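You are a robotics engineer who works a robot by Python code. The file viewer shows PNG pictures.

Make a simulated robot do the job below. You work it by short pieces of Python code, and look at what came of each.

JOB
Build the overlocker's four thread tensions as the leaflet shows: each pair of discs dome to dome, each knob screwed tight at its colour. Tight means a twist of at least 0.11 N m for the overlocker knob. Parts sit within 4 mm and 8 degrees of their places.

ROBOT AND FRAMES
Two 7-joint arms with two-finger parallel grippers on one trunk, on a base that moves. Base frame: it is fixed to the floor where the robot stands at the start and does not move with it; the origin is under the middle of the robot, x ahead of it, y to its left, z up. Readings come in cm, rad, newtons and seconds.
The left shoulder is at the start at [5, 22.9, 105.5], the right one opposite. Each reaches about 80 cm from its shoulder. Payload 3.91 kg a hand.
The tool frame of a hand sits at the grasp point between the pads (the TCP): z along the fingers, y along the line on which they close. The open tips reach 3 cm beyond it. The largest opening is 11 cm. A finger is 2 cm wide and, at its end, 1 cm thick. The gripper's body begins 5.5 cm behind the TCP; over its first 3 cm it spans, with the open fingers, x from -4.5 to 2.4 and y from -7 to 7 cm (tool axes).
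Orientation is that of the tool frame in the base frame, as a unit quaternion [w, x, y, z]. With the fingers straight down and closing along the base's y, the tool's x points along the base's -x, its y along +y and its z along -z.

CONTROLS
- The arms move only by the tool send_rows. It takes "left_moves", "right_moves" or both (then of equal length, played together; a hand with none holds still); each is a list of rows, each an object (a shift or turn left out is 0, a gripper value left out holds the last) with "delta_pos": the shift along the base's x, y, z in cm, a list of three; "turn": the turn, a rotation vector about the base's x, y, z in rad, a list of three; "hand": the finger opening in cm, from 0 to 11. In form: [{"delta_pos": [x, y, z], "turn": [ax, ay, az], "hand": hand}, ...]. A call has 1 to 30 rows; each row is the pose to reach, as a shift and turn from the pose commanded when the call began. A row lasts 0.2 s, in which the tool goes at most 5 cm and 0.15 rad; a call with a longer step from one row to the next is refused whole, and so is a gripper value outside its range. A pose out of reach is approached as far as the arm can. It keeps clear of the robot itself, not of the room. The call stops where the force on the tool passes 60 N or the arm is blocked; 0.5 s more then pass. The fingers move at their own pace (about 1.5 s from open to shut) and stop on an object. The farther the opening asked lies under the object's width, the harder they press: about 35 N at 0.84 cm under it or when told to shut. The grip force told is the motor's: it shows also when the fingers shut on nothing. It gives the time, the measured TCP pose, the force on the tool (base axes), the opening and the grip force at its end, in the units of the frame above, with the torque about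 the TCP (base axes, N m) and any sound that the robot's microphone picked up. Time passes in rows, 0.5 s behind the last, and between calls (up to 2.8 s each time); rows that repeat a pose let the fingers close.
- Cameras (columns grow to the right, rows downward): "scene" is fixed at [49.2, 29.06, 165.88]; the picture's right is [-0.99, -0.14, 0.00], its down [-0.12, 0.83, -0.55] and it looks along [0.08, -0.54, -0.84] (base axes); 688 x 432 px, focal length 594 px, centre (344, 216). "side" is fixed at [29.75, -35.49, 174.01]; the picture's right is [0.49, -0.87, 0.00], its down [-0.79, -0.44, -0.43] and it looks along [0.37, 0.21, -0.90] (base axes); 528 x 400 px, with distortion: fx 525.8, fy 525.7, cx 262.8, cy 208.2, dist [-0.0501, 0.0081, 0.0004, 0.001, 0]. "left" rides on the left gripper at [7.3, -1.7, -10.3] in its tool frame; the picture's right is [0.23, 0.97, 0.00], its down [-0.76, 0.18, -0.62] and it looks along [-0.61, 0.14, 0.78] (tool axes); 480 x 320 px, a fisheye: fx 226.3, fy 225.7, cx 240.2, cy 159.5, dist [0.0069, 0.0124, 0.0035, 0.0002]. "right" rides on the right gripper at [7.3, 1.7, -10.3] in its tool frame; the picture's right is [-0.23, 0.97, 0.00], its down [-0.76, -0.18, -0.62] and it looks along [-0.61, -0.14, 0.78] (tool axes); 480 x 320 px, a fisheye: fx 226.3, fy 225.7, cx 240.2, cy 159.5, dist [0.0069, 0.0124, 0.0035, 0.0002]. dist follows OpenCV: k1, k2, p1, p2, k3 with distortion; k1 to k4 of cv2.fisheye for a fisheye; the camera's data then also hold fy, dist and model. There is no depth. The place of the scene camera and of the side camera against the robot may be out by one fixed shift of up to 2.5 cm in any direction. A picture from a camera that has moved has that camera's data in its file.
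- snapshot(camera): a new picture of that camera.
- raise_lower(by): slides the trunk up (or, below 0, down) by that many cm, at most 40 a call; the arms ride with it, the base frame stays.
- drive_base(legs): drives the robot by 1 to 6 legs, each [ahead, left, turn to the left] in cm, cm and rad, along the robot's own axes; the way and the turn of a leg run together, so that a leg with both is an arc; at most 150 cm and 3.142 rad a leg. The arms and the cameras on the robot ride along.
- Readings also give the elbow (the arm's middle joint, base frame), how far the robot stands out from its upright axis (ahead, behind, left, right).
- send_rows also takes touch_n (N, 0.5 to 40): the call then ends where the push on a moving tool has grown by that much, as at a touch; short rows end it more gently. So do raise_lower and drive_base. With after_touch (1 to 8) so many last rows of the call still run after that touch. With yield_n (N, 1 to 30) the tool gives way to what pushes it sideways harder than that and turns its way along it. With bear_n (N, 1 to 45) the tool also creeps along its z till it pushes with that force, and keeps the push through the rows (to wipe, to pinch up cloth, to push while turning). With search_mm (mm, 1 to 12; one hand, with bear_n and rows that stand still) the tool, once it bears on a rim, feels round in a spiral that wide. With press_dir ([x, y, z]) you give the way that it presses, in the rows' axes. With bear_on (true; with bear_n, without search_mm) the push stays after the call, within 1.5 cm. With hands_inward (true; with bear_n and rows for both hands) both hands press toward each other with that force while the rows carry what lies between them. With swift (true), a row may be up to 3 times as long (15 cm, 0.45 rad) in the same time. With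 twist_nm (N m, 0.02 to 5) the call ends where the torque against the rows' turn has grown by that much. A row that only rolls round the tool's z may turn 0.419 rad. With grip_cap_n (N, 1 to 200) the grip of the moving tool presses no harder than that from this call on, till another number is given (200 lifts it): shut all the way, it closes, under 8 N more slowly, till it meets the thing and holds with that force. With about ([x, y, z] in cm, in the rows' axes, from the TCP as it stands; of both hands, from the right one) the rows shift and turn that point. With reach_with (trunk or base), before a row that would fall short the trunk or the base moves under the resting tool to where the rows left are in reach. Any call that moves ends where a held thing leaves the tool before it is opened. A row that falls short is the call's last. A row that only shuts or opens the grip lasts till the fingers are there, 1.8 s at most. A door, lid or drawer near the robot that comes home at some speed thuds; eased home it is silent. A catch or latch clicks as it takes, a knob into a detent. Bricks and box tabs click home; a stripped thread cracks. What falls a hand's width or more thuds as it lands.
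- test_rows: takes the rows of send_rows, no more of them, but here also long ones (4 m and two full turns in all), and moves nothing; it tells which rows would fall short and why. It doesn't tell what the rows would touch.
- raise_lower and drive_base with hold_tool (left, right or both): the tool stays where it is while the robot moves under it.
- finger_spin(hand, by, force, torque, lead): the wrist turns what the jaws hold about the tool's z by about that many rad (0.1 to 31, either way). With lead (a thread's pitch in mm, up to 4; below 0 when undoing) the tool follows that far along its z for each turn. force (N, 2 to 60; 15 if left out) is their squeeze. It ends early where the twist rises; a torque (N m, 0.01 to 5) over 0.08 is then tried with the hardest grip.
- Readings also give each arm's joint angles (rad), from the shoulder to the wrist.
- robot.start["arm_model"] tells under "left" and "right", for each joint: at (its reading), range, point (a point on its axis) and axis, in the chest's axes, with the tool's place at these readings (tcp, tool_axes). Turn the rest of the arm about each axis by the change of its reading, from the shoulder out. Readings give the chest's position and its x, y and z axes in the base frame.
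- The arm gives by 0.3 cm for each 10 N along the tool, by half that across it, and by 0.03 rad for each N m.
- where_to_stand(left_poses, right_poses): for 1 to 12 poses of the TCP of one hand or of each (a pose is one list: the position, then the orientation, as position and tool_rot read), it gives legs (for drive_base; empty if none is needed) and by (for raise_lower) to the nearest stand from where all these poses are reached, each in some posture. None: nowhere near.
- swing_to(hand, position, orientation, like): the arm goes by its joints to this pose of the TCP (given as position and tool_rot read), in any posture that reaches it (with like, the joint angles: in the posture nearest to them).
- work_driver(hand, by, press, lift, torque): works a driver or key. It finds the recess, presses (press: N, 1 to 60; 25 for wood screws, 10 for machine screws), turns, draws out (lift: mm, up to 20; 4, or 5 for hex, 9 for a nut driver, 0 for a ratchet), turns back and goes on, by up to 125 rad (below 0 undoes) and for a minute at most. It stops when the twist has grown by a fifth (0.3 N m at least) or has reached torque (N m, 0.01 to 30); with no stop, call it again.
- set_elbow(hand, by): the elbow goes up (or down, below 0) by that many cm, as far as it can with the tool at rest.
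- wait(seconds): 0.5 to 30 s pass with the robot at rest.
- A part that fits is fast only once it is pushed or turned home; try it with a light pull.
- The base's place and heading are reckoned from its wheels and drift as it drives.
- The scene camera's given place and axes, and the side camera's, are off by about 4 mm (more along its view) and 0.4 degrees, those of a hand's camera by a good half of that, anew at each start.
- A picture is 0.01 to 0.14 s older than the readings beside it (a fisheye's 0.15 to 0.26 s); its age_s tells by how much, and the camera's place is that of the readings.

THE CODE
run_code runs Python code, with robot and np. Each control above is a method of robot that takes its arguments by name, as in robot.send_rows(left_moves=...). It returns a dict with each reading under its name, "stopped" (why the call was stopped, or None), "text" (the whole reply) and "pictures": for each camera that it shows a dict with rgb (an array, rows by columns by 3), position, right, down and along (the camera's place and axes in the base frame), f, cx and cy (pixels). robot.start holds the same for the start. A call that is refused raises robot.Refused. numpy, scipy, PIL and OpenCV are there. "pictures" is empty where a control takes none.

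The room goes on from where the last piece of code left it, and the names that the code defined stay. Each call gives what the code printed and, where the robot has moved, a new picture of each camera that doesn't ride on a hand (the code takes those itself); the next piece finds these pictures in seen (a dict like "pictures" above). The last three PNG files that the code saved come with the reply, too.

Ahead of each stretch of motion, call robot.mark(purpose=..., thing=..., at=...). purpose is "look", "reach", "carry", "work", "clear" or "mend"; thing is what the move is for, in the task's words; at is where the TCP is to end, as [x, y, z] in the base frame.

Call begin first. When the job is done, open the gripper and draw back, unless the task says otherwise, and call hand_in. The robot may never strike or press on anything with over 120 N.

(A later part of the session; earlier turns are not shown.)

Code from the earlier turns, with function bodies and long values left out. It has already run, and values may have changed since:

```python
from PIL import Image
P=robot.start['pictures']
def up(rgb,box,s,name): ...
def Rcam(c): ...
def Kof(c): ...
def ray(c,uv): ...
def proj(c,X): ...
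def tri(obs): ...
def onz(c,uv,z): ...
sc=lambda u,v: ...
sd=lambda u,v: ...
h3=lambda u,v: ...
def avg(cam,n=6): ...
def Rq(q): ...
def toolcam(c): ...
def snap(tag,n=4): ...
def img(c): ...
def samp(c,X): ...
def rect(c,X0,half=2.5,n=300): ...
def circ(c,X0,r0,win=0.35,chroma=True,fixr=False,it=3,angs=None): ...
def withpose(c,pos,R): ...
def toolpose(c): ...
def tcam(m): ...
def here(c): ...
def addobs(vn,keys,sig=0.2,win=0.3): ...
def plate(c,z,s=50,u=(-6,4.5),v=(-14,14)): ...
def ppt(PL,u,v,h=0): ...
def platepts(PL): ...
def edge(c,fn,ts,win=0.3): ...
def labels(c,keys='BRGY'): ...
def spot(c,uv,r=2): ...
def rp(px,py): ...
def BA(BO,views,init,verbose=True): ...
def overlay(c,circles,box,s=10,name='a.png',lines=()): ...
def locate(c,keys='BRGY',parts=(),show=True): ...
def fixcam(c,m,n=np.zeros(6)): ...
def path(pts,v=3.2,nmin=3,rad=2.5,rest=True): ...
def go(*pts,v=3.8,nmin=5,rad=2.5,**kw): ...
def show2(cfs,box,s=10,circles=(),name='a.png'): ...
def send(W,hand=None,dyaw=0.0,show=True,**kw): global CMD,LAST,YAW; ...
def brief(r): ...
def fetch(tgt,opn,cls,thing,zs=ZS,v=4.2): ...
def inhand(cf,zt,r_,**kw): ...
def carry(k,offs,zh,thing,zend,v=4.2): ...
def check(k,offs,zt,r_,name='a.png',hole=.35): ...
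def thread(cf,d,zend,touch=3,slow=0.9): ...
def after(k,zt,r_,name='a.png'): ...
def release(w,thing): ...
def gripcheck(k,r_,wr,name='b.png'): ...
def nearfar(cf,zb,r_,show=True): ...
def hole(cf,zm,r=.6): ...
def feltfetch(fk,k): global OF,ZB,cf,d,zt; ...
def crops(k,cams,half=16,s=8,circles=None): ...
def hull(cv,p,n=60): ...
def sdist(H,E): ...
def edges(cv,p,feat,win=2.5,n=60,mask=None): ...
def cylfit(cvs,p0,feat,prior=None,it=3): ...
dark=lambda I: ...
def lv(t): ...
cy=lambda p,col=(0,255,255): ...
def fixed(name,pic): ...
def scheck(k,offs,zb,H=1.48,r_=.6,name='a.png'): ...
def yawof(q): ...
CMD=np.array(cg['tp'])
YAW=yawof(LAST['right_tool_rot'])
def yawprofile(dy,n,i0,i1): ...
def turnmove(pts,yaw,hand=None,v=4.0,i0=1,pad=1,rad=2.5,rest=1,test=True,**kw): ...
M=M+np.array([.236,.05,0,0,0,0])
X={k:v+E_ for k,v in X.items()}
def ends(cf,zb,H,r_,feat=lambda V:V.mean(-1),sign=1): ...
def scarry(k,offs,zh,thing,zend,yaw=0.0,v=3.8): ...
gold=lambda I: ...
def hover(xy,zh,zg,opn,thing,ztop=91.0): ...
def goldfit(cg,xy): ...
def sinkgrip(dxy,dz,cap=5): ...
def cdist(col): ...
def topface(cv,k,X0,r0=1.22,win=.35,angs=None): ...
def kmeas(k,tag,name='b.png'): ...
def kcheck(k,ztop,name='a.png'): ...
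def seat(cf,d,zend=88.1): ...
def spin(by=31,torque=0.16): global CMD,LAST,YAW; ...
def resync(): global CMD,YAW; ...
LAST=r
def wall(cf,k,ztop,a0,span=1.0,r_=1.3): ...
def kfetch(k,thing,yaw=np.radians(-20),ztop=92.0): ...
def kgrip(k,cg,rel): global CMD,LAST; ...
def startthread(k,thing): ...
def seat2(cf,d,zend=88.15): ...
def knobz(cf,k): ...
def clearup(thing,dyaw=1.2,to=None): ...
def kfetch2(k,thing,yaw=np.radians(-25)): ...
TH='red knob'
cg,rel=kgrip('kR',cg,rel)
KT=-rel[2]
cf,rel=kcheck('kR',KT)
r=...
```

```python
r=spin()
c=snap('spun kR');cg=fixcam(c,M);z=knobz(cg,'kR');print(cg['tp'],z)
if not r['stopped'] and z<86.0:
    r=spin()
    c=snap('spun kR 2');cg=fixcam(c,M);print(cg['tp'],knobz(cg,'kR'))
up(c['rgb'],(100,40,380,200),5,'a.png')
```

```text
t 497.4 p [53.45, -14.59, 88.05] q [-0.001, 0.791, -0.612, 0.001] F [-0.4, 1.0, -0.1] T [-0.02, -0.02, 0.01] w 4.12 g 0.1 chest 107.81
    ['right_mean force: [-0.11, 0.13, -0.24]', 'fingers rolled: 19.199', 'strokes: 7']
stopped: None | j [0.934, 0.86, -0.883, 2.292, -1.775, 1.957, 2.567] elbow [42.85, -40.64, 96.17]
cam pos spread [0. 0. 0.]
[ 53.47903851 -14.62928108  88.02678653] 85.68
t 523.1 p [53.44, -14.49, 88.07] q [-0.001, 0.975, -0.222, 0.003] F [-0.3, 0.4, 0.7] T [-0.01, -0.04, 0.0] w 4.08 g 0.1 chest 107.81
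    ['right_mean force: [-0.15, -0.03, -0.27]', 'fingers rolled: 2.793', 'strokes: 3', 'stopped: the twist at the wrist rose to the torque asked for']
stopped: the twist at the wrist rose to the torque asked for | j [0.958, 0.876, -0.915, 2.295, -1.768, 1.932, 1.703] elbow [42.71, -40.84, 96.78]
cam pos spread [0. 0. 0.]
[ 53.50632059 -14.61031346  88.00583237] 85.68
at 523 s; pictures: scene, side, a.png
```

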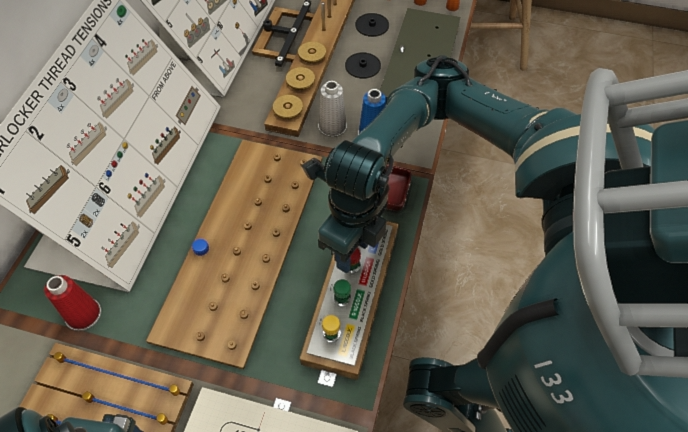

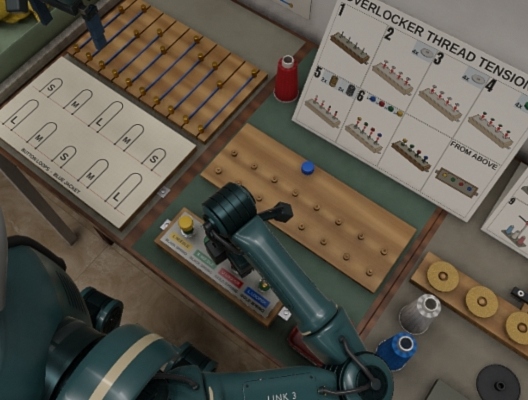

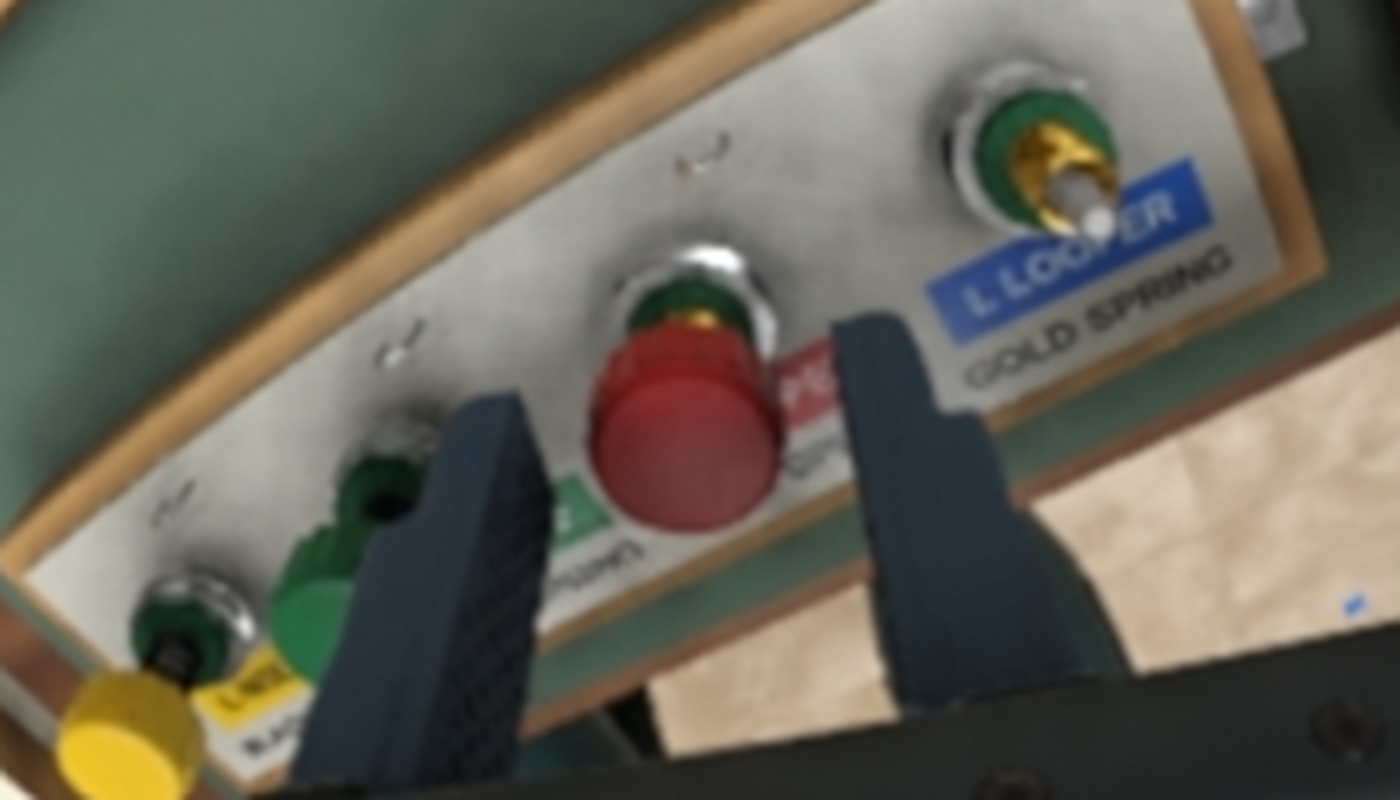

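```python
r=clearup(TH,dyaw=1.3,to=[2.5,0.0])
assert r['right_elbow'][2]>101
TH='blue knob'
cg,rel=kfetch2('kB',TH)
assert np.hypot(*rel[:2])<.4
cg,rel=kgrip('kB',cg,rel);KT=-rel[2]
scarry('B',np.array([0.04,0.02]),89.6,TH,88.5)
cf,rel=kcheck('kB',KT)
```

```text
resync [ 53.51 -14.61  88.01] -205.7
t 526.0 p [55.98, -14.71, 93.04] q [-0.003, 0.911, 0.412, 0.001] F [0.4, 0.2, 0.3] T [0.01, 0.01, 0.01] w 4.08 g 0.1 chest 107.86
   cmd [ 56.01 -14.61  93.  ] err [-0.03 -0.1   0.04]
elbow [44.93, -41.86, 104.21] [1.361, 0.922, -1.176, 2.185, -1.541, 1.822, 0.394]
t 529.9 p [79.24, -15.77, 82.62] q [-0.004, 0.217, 0.976, -0.002] F [-0.4, 0.9, -0.9] T [0.02, 0.01, 0.0] w 3.69 g 0.1 chest 107.86
   cmd [ 79.17 -15.65  82.55] err [ 0.07 -0.12  0.07]
[52.71, -29.9, 101.9] [1.356, 0.461, -1.361, 1.044, -1.791, 1.576, -2.142]
cam pos spread [0. 0. 0.]
knob rel [-0.017  0.092 -2.358] 1.266 0.018
tilt [ 0.0009 -0.0082  0.    ]
shift [-0.004  0.083  0.   ]
t 530.9 p [78.95, -15.61, 82.51] q [0.001, 0.217, 0.976, 0.0] F [-0.6, -0.4, 0.9] T [0.01, -0.02, 0.02] w 2.58 g 18.5 chest 107.86
    ['right_mean force: [0.05, 0.16, -0.04]']
cam pos spread [0. 0. 0.]
knob rel [ 0.028 -0.018 -2.279] 1.245 0.037
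t 534.8 p [52.72, -20.67, 89.64] q [0.001, 0.002, 1.0, -0.001] F [0.0, -0.4, -0.9] T [0.0, 0.02, 0.0] w 2.58 g 18.7 chest 107.86
   cmd [ 52.75 -20.61  89.6 ] err [-0.03 -0.06  0.04]
cam pos spread [0. 0. 0.]
located [ 52.756 -20.6    89.685] corr [ 0.0437 -0.0221  0.0778  0.0002 -0.0001 -0.0006] rms 0.62
knob rel [ 0.005  0.008 -2.279] 1.257 0.035 axis needs [ 0.036  0.007 -4.561]
at 535 s; pictures: scene, side, c.png, b.png, a.png
```

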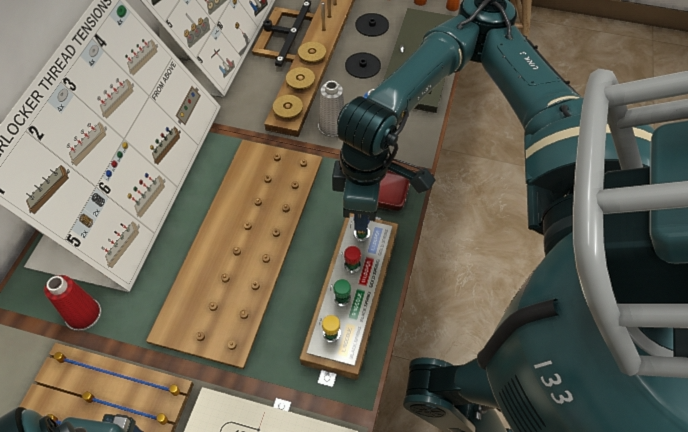

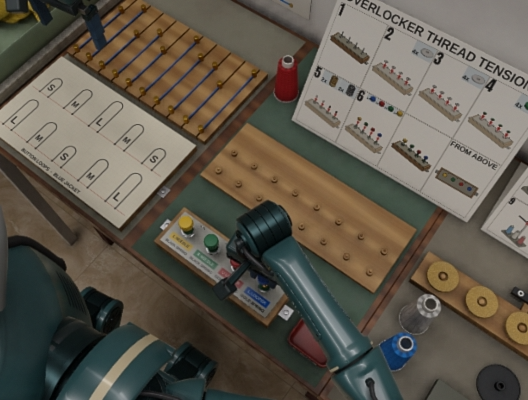

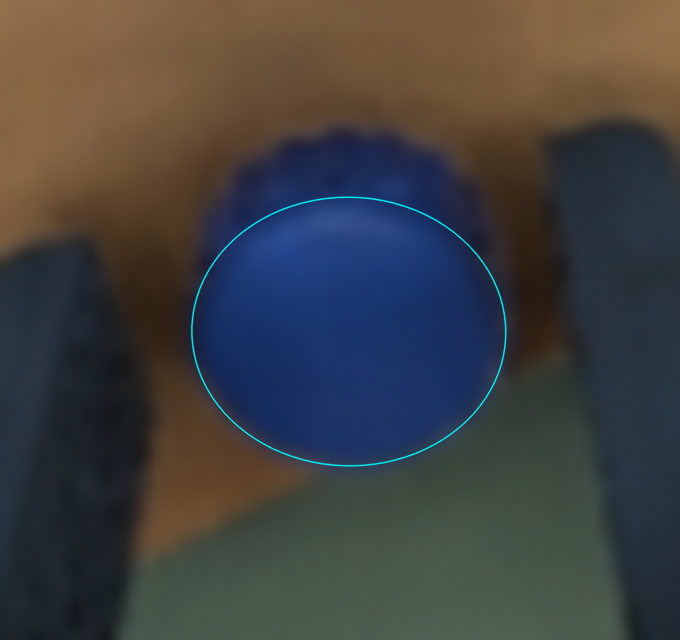

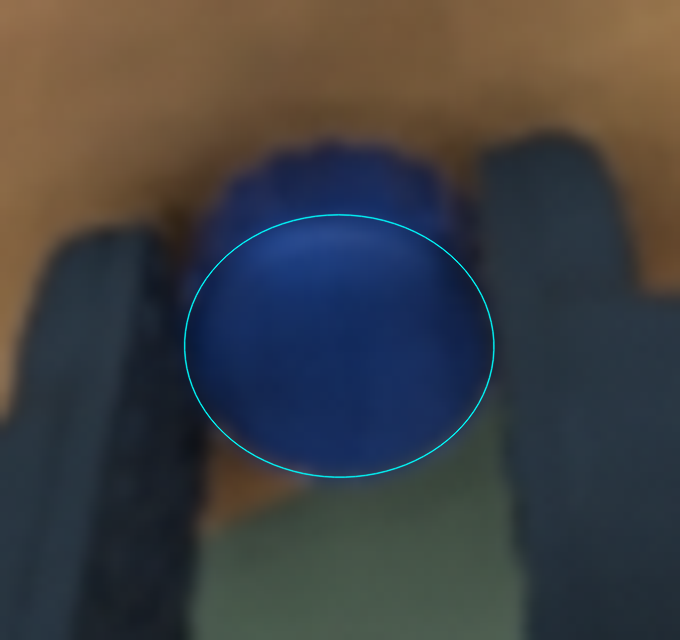

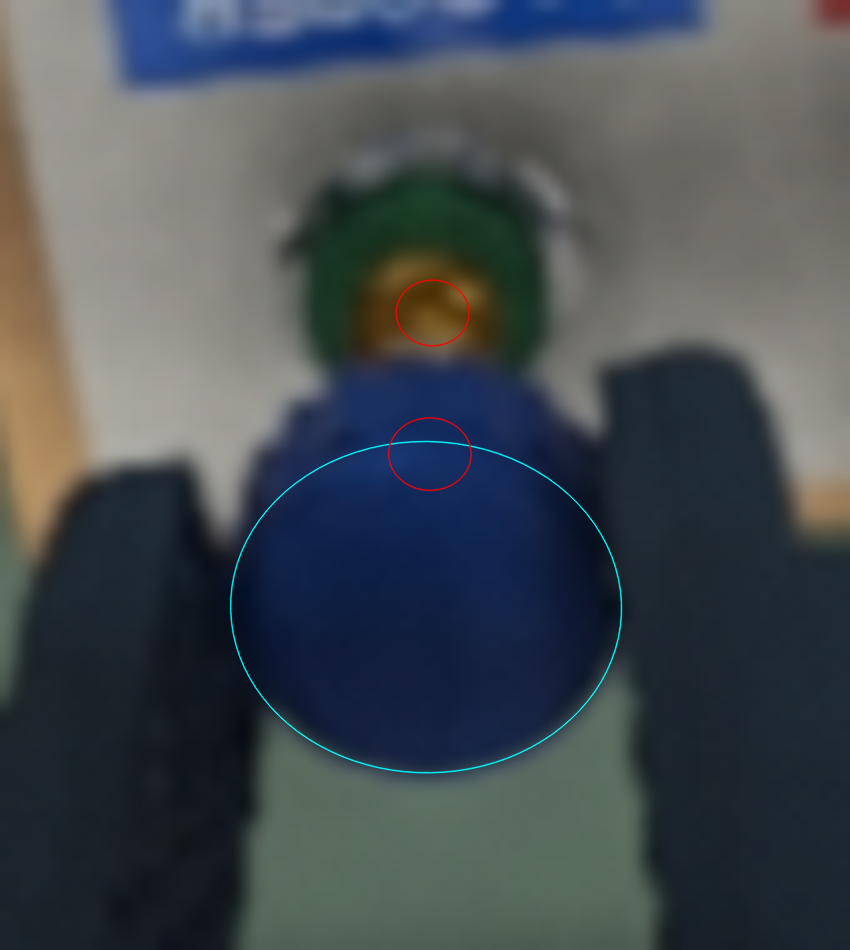

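```python
r=seat(cf,np.array([-.055,-.005]))
cf,rel=kcheck('kB',KT)
if r['stopped'] and 88.25<cf['tp'][2]<88.75: r=startthread('kB',TH)
```

```text
t 536.5 p [52.78, -20.62, 89.14] q [0.001, 0.002, 1.0, -0.001] F [0.4, 0.0, -0.3] T [0.03, 0.03, -0.02] w 2.58 g 18.5 chest 107.86
    ["stopped in row 6 (right hand): the force on the tool changed by as much as was asked; the commanded pose now lies on the row's line, as far along as the tool got"]
   cmd [ 52.7  -20.62  89.14] err [ 0.08 -0.    0.  ]
cam pos spread [0. 0. 0.]
located [ 52.734 -20.606  89.114] corr [-0.0115 -0.     -0.0133  0.0001 -0.     -0.0004] rms 0.56
knob rel [-0.003  0.004 -2.279] 1.251 0.046 axis needs [ 0.058  0.013 -3.99 ]
at 536 s; pictures: scene, side, a.png
```

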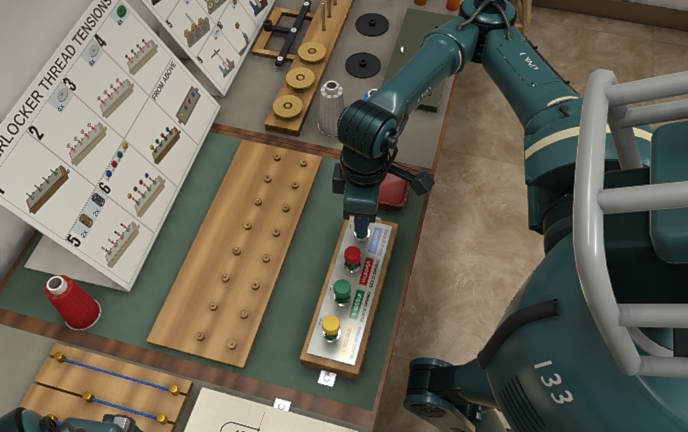

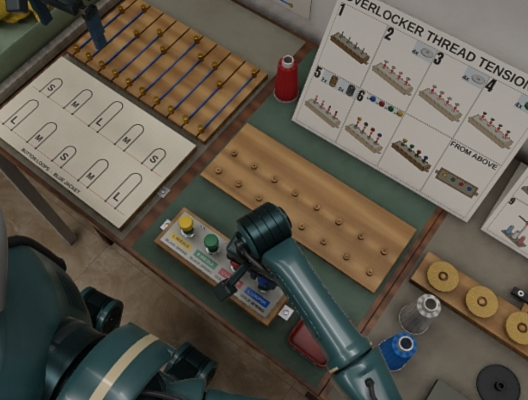

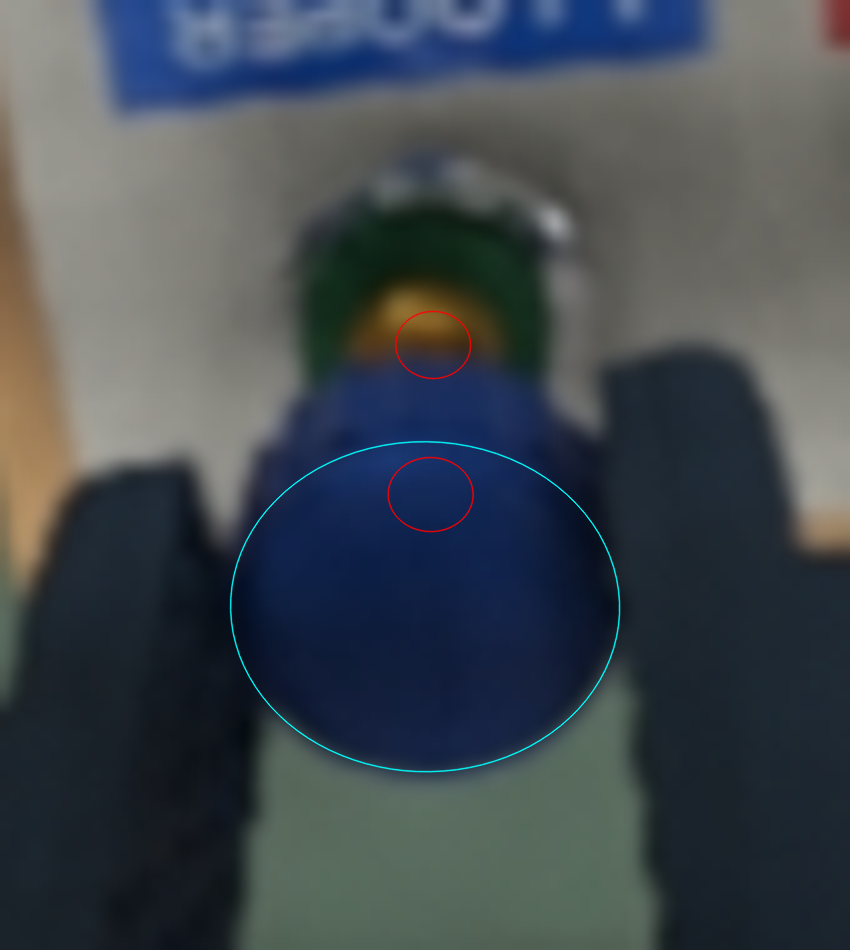

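```python
KT=2.38
r=seat2(cf,np.array([-.06,.03]))
cf,rel=kcheck('kB',KT)
if r['stopped'] and 88.25<cf['tp'][2]<88.75: r=startthread('kB',TH)
```

```text
t 538.5 p [52.57, -20.44, 88.59] q [0.001, 0.002, 1.0, 0.0] F [0.6, 0.1, -0.7] T [0.02, -0.01, 0.02] w 2.58 g 18.7 chest 107.86
    ["stopped in row 8 (right hand): the force on the tool changed by as much as was asked; the commanded pose now lies on the row's line, as far along as the tool got"]
   cmd [ 52.64 -20.59  88.59] err [-0.07  0.15  0.  ]
cam pos spread [0. 0. 0.]
located [ 52.667 -20.576  88.567] corr [ 0.0984 -0.0213  0.0378  0.0001 -0.0002 -0.    ] rms 0.73
knob rel [ 0.058  0.009 -2.38 ] 1.261 0.042 axis needs [ 0.126 -0.017 -3.443]
t 541.7 p [52.82, -20.63, 88.48] q [0.0, 0.887, -0.462, 0.004] F [4.3, -3.1, 4.0] T [-0.02, -0.18, 0.01] w 2.58 g 19.6 chest 107.86
   cmd [ 52.64 -20.59  88.59] err [ 0.18 -0.04 -0.11]
[37.17, -45.86, 102.94] [1.127, 1.183, -1.094, 2.325, -1.655, 1.728, 2.054]
at 542 s; pictures: scene, side, a.png
```

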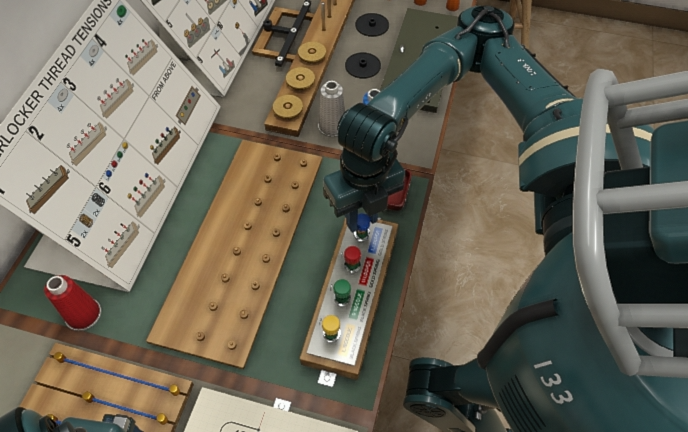

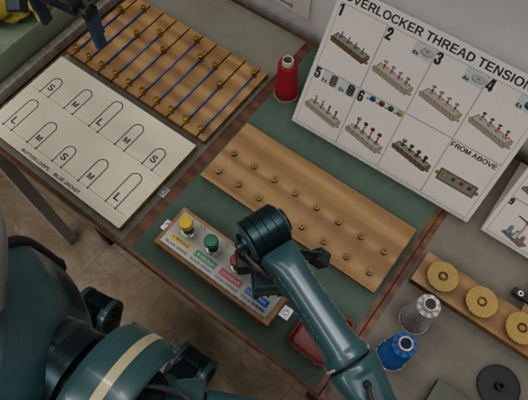

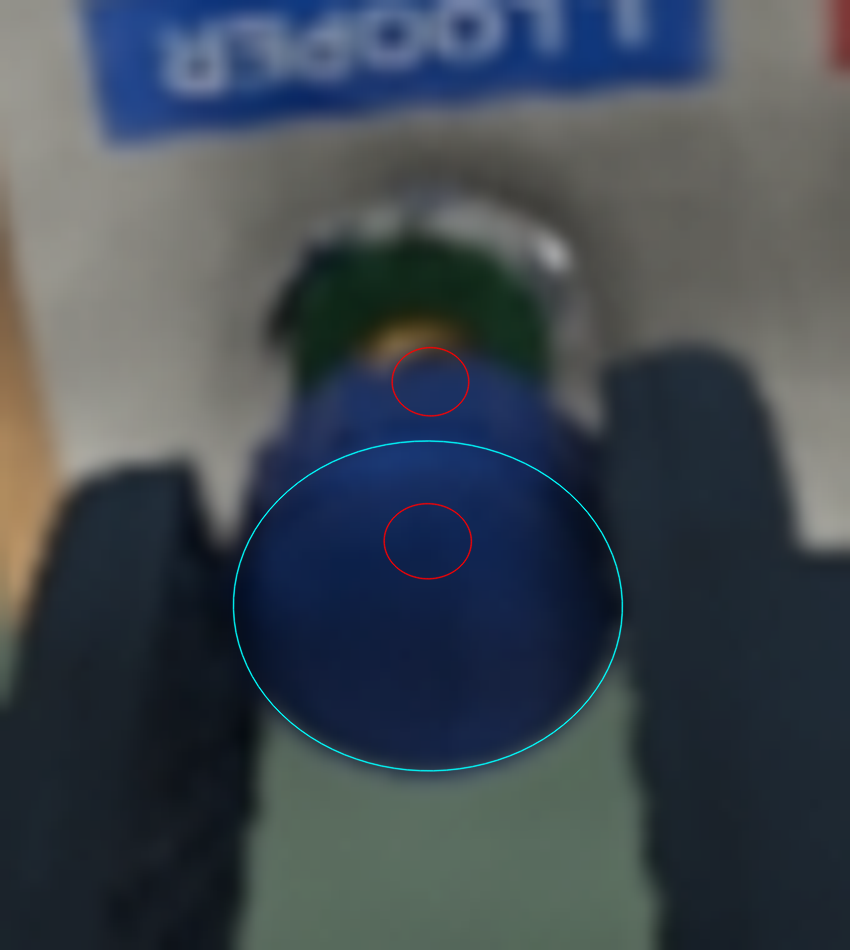

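```python
r=spin()
c=snap('spun kB');cg=fixcam(c,M);z=knobz(cg,'kB');print(cg['tp'],z)
if not r['stopped'] and z<86.0:
    r=spin()
    c=snap('spun kB 2');cg=fixcam(c,M);print(cg['tp'],knobz(cg,'kB'))
up(c['rgb'],(60,20,380,200),4,'a.png')
```

```text
t 607.9 p [52.63, -20.49, 88.23] q [0.002, 0.731, -0.683, -0.004] F [-0.1, -0.9, 0.7] T [-0.02, -0.01, 0.01] w 4.11 g 0.0 chest 107.84
    ['right_mean force: [0.15, 0.23, -0.3]', 'fingers rolled: 19.373', 'strokes: 7']
stopped: None | j [0.805, 1.07, -0.721, 2.316, -1.724, 1.906, 2.573] elbow [37.63, -44.58, 97.81]
cam pos spread [0. 0. 0.]
[ 52.73096374 -20.53833491  88.22590705] 85.79
t 632.8 p [52.62, -20.54, 88.2] q [0.001, 0.975, -0.22, -0.002] F [-0.5, 0.2, 0.2] T [0.02, -0.01, -0.01] w 4.11 g 0.1 chest 107.84
    ['right_mean force: [0.19, 0.07, 0.18]', 'fingers rolled: 2.845', 'strokes: 3', 'stopped: the twist at the wrist rose to the torque asked for']
stopped: the twist at the wrist rose to the torque asked for | j [0.822, 1.08, -0.745, 2.316, -1.721, 1.892, 1.515] elbow [37.22, -44.6, 98.09]
cam pos spread [0. 0. 0.]
[ 52.75211738 -20.56651568  88.20271242] 85.75
at 633 s; pictures: scene, side, a.png
```

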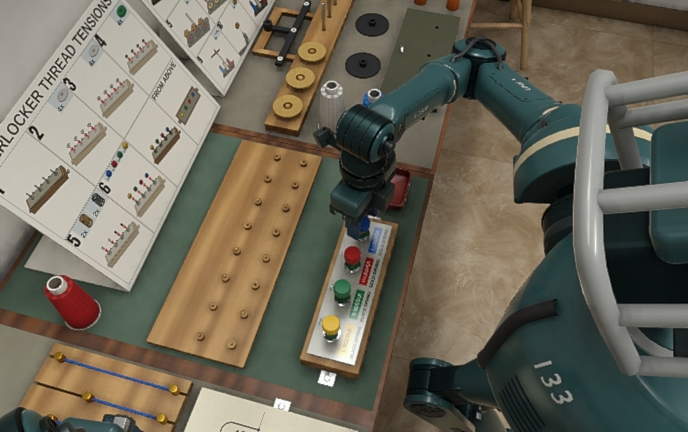

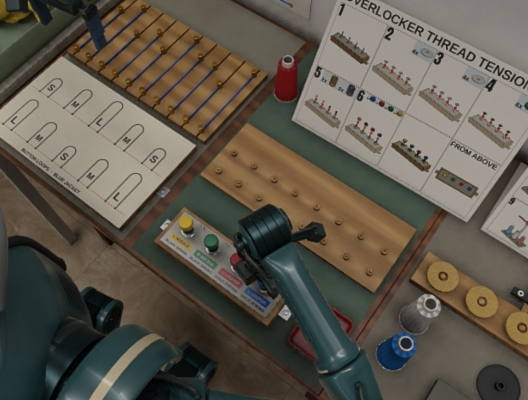

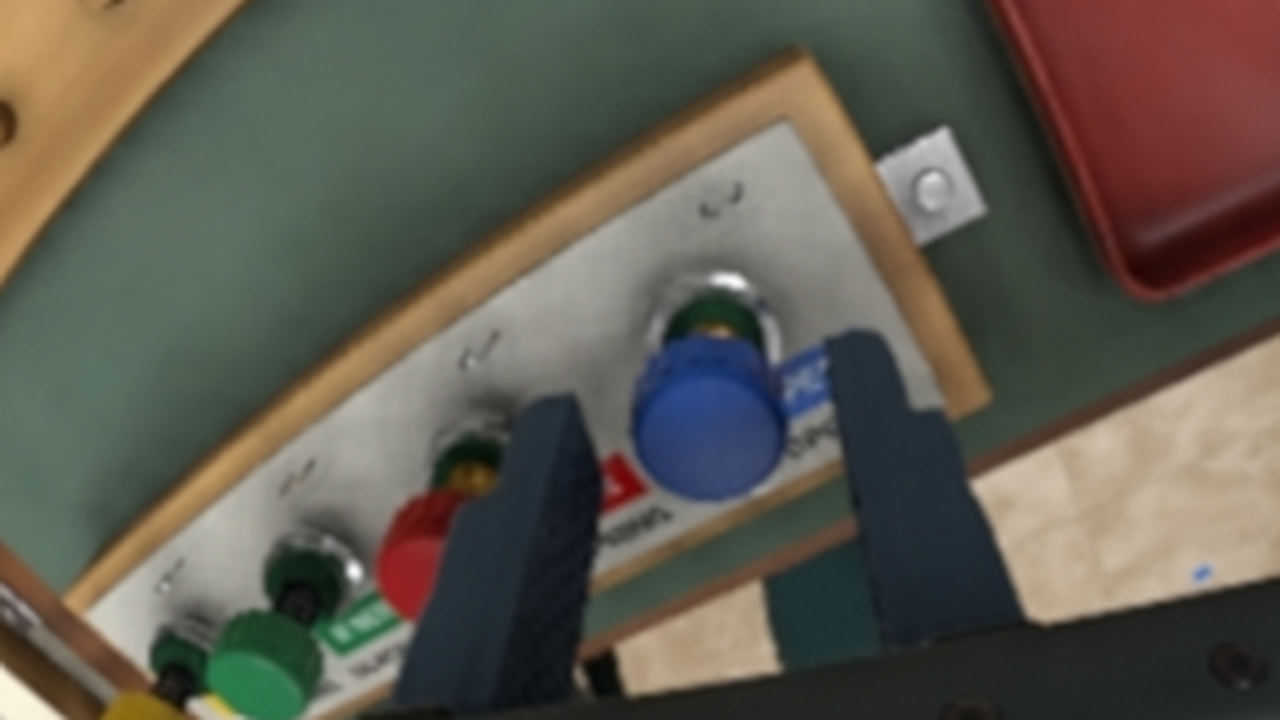

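```python
resync();t=np.array([53.0,-28.0,100.0]);robot.mark(purpose='clear',thing='blue knob',at=t.tolist())
W=path([CMD,[CMD[0],CMD[1],95.5],t],3.5,8,3.0);n=len(W)
r=send(np.vstack([W,[t]]),hand=[4.1 if w[2]<90.5 else 9.0 for w in W]+[9.0],dyaw=np.r_[yawprofile(.8,n,1,n),.8]);print(r['right_elbow'])
c=snap('final');cg=fixcam(c,M)
sF=fixed('scene',robot.snapshot(camera='scene')['pictures']['scene']);dF=fixed('side',robot.snapshot(camera='side')['pictures']['side'])
for k in('kY','kG','kR','kB'):
    out=[]
    for cv in(sF,dF):
        Y,r_,e=topface(cv,k,np.r_[X['t'+k[1]][:2],85.72]);out.append((Y-X['t'+k[1]])[:2].round(2))
    print(k,'top face off the post axis',out)
up(sF['rgb'],(295,200,405,385),6,'a.png');up(c['rgb'],(0,0,480,320),3,'b.png')
# has anything else moved? start against now
df=np.abs(sF['rgb'].astype(float)-P['scene']['rgb']).mean(-1);dd=np.abs(dF['rgb'].astype(float)-P['side']['rgb']).mean(-1)
im=np.zeros((432,688+528));im[:,:688]=df;im[:400,688:]=dd;Image.fromarray(np.clip(im*4,0,255).astype(np.uint8)).save('c.png')
```

```text
resync [ 52.75 -20.57  88.2 ] -205.4
t 635.3 p [52.91, -27.84, 100.02] q [0.001, 0.984, 0.178, -0.003] F [-0.4, -0.3, -0.1] T [0.02, -0.01, 0.01] w 8.94 g 0.0 chest 107.61
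   cmd [ 53. -28. 100.] err [-0.09  0.16  0.02]
[34.14, -47.37, 106.02]
cam pos spread [0. 0. 0.]
kY top face off the post axis [array([-0.05,  0.09]), array([-0.09, -0.11])]
kG top face off the post axis [array([-0.07,  0.13]), array([-0.05, -0.03])]
kR top face off the post axis [array([-0.07,  0.15]), array([-0.14, -0.08])]
kB top face off the post axis [array([-0.05,  0.04]), array([-0.12, -0.07])]
at 635 s; pictures: scene, side, a.png, b.png, c.png
```

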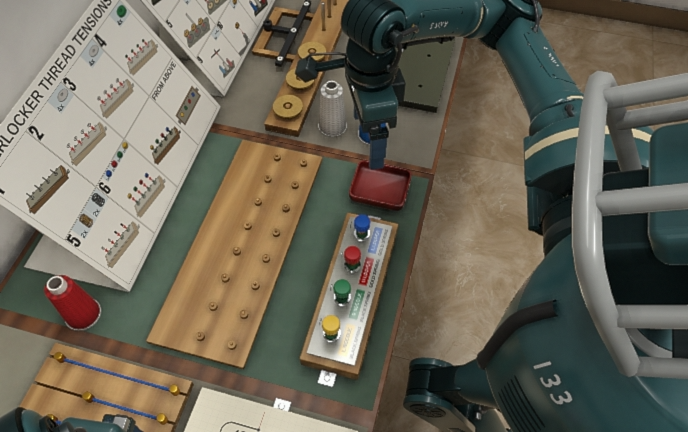

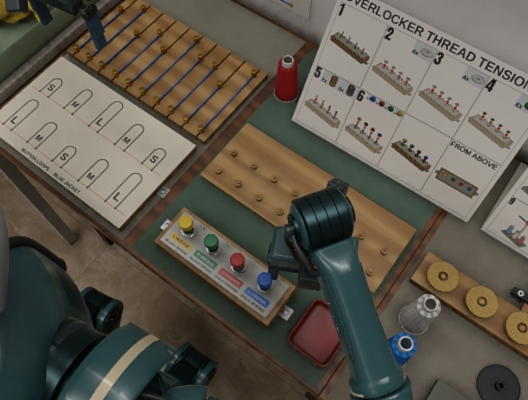

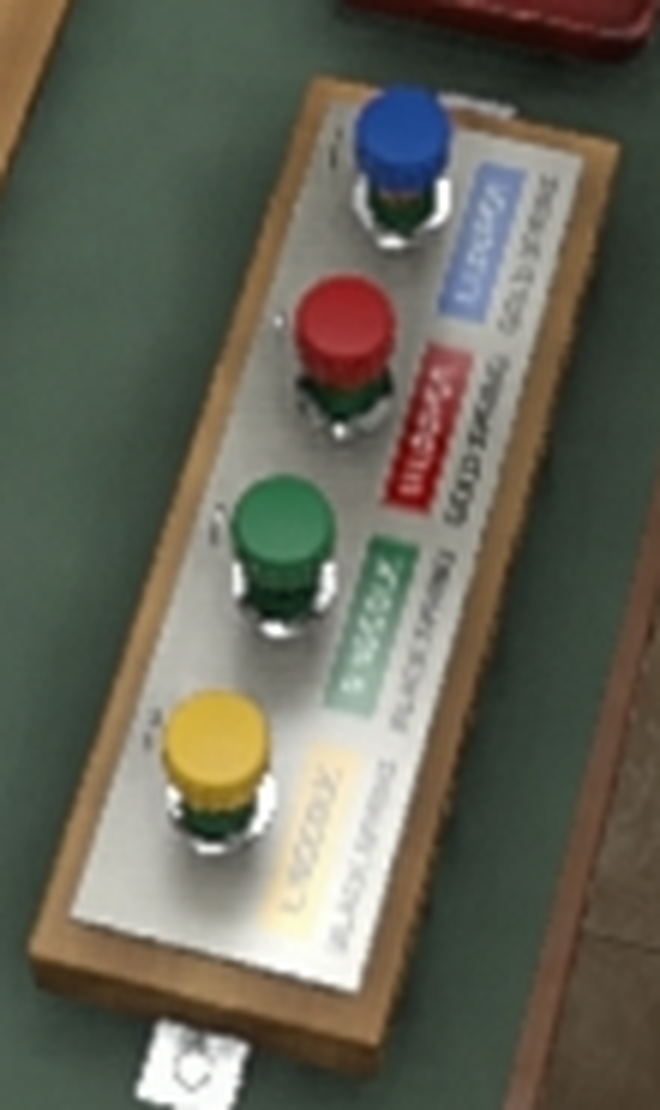

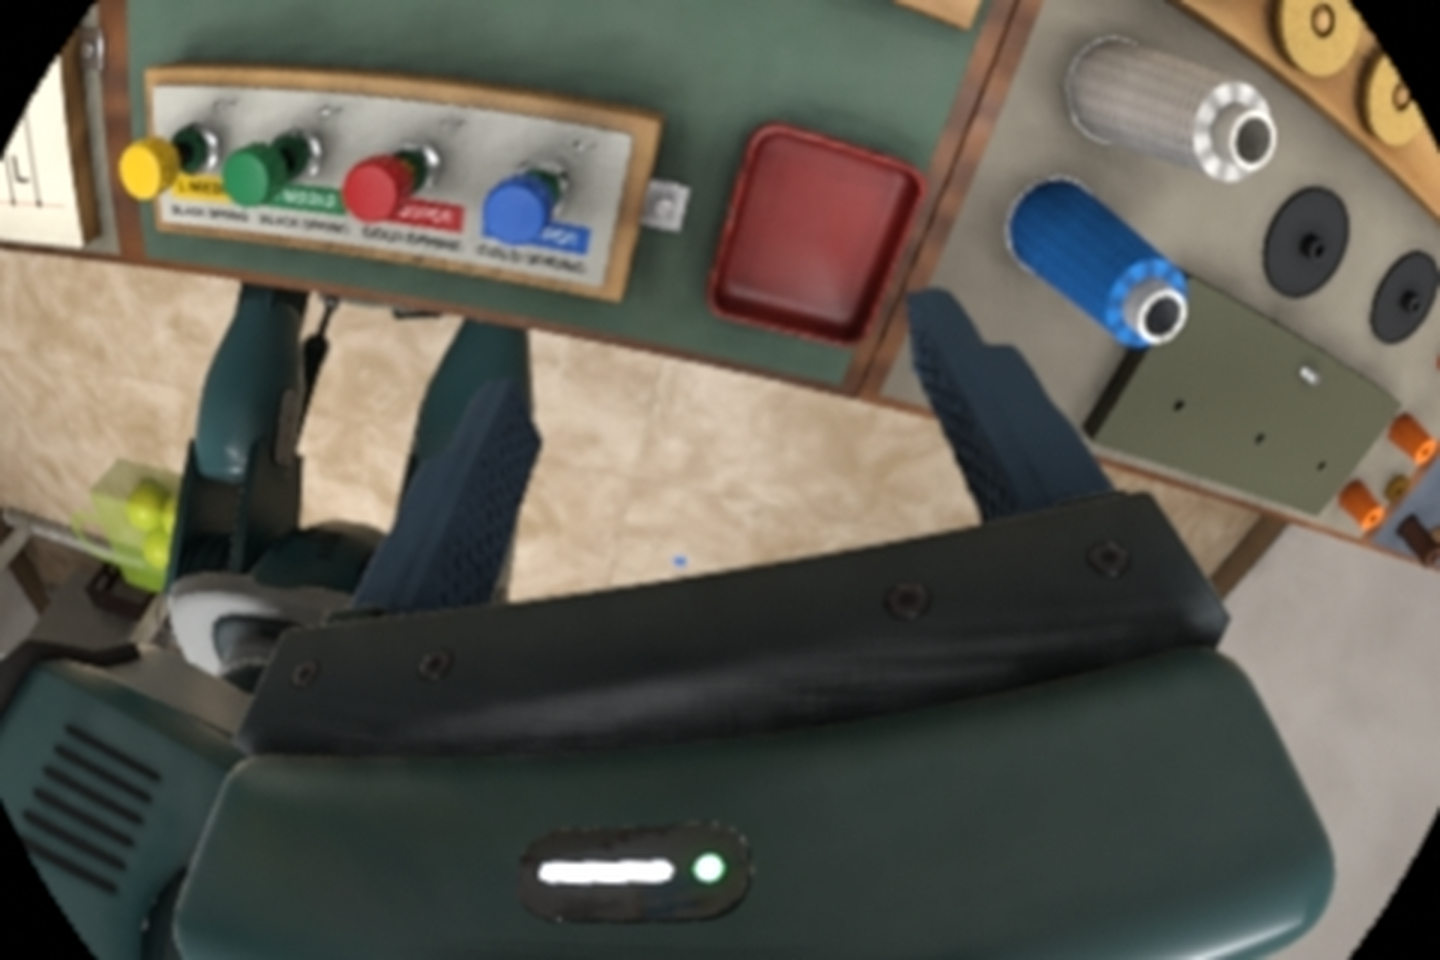

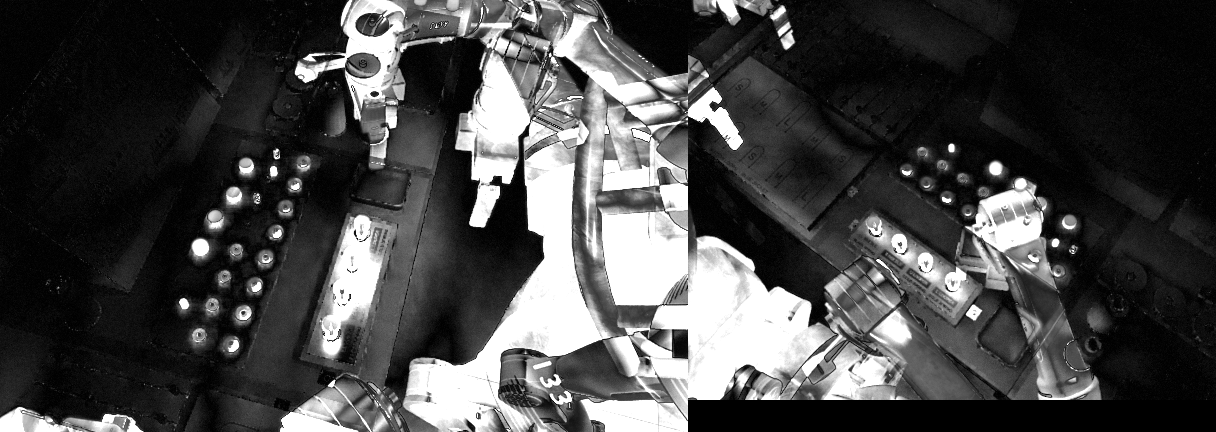

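Request:
hand_in()

```text
Handed in.
```

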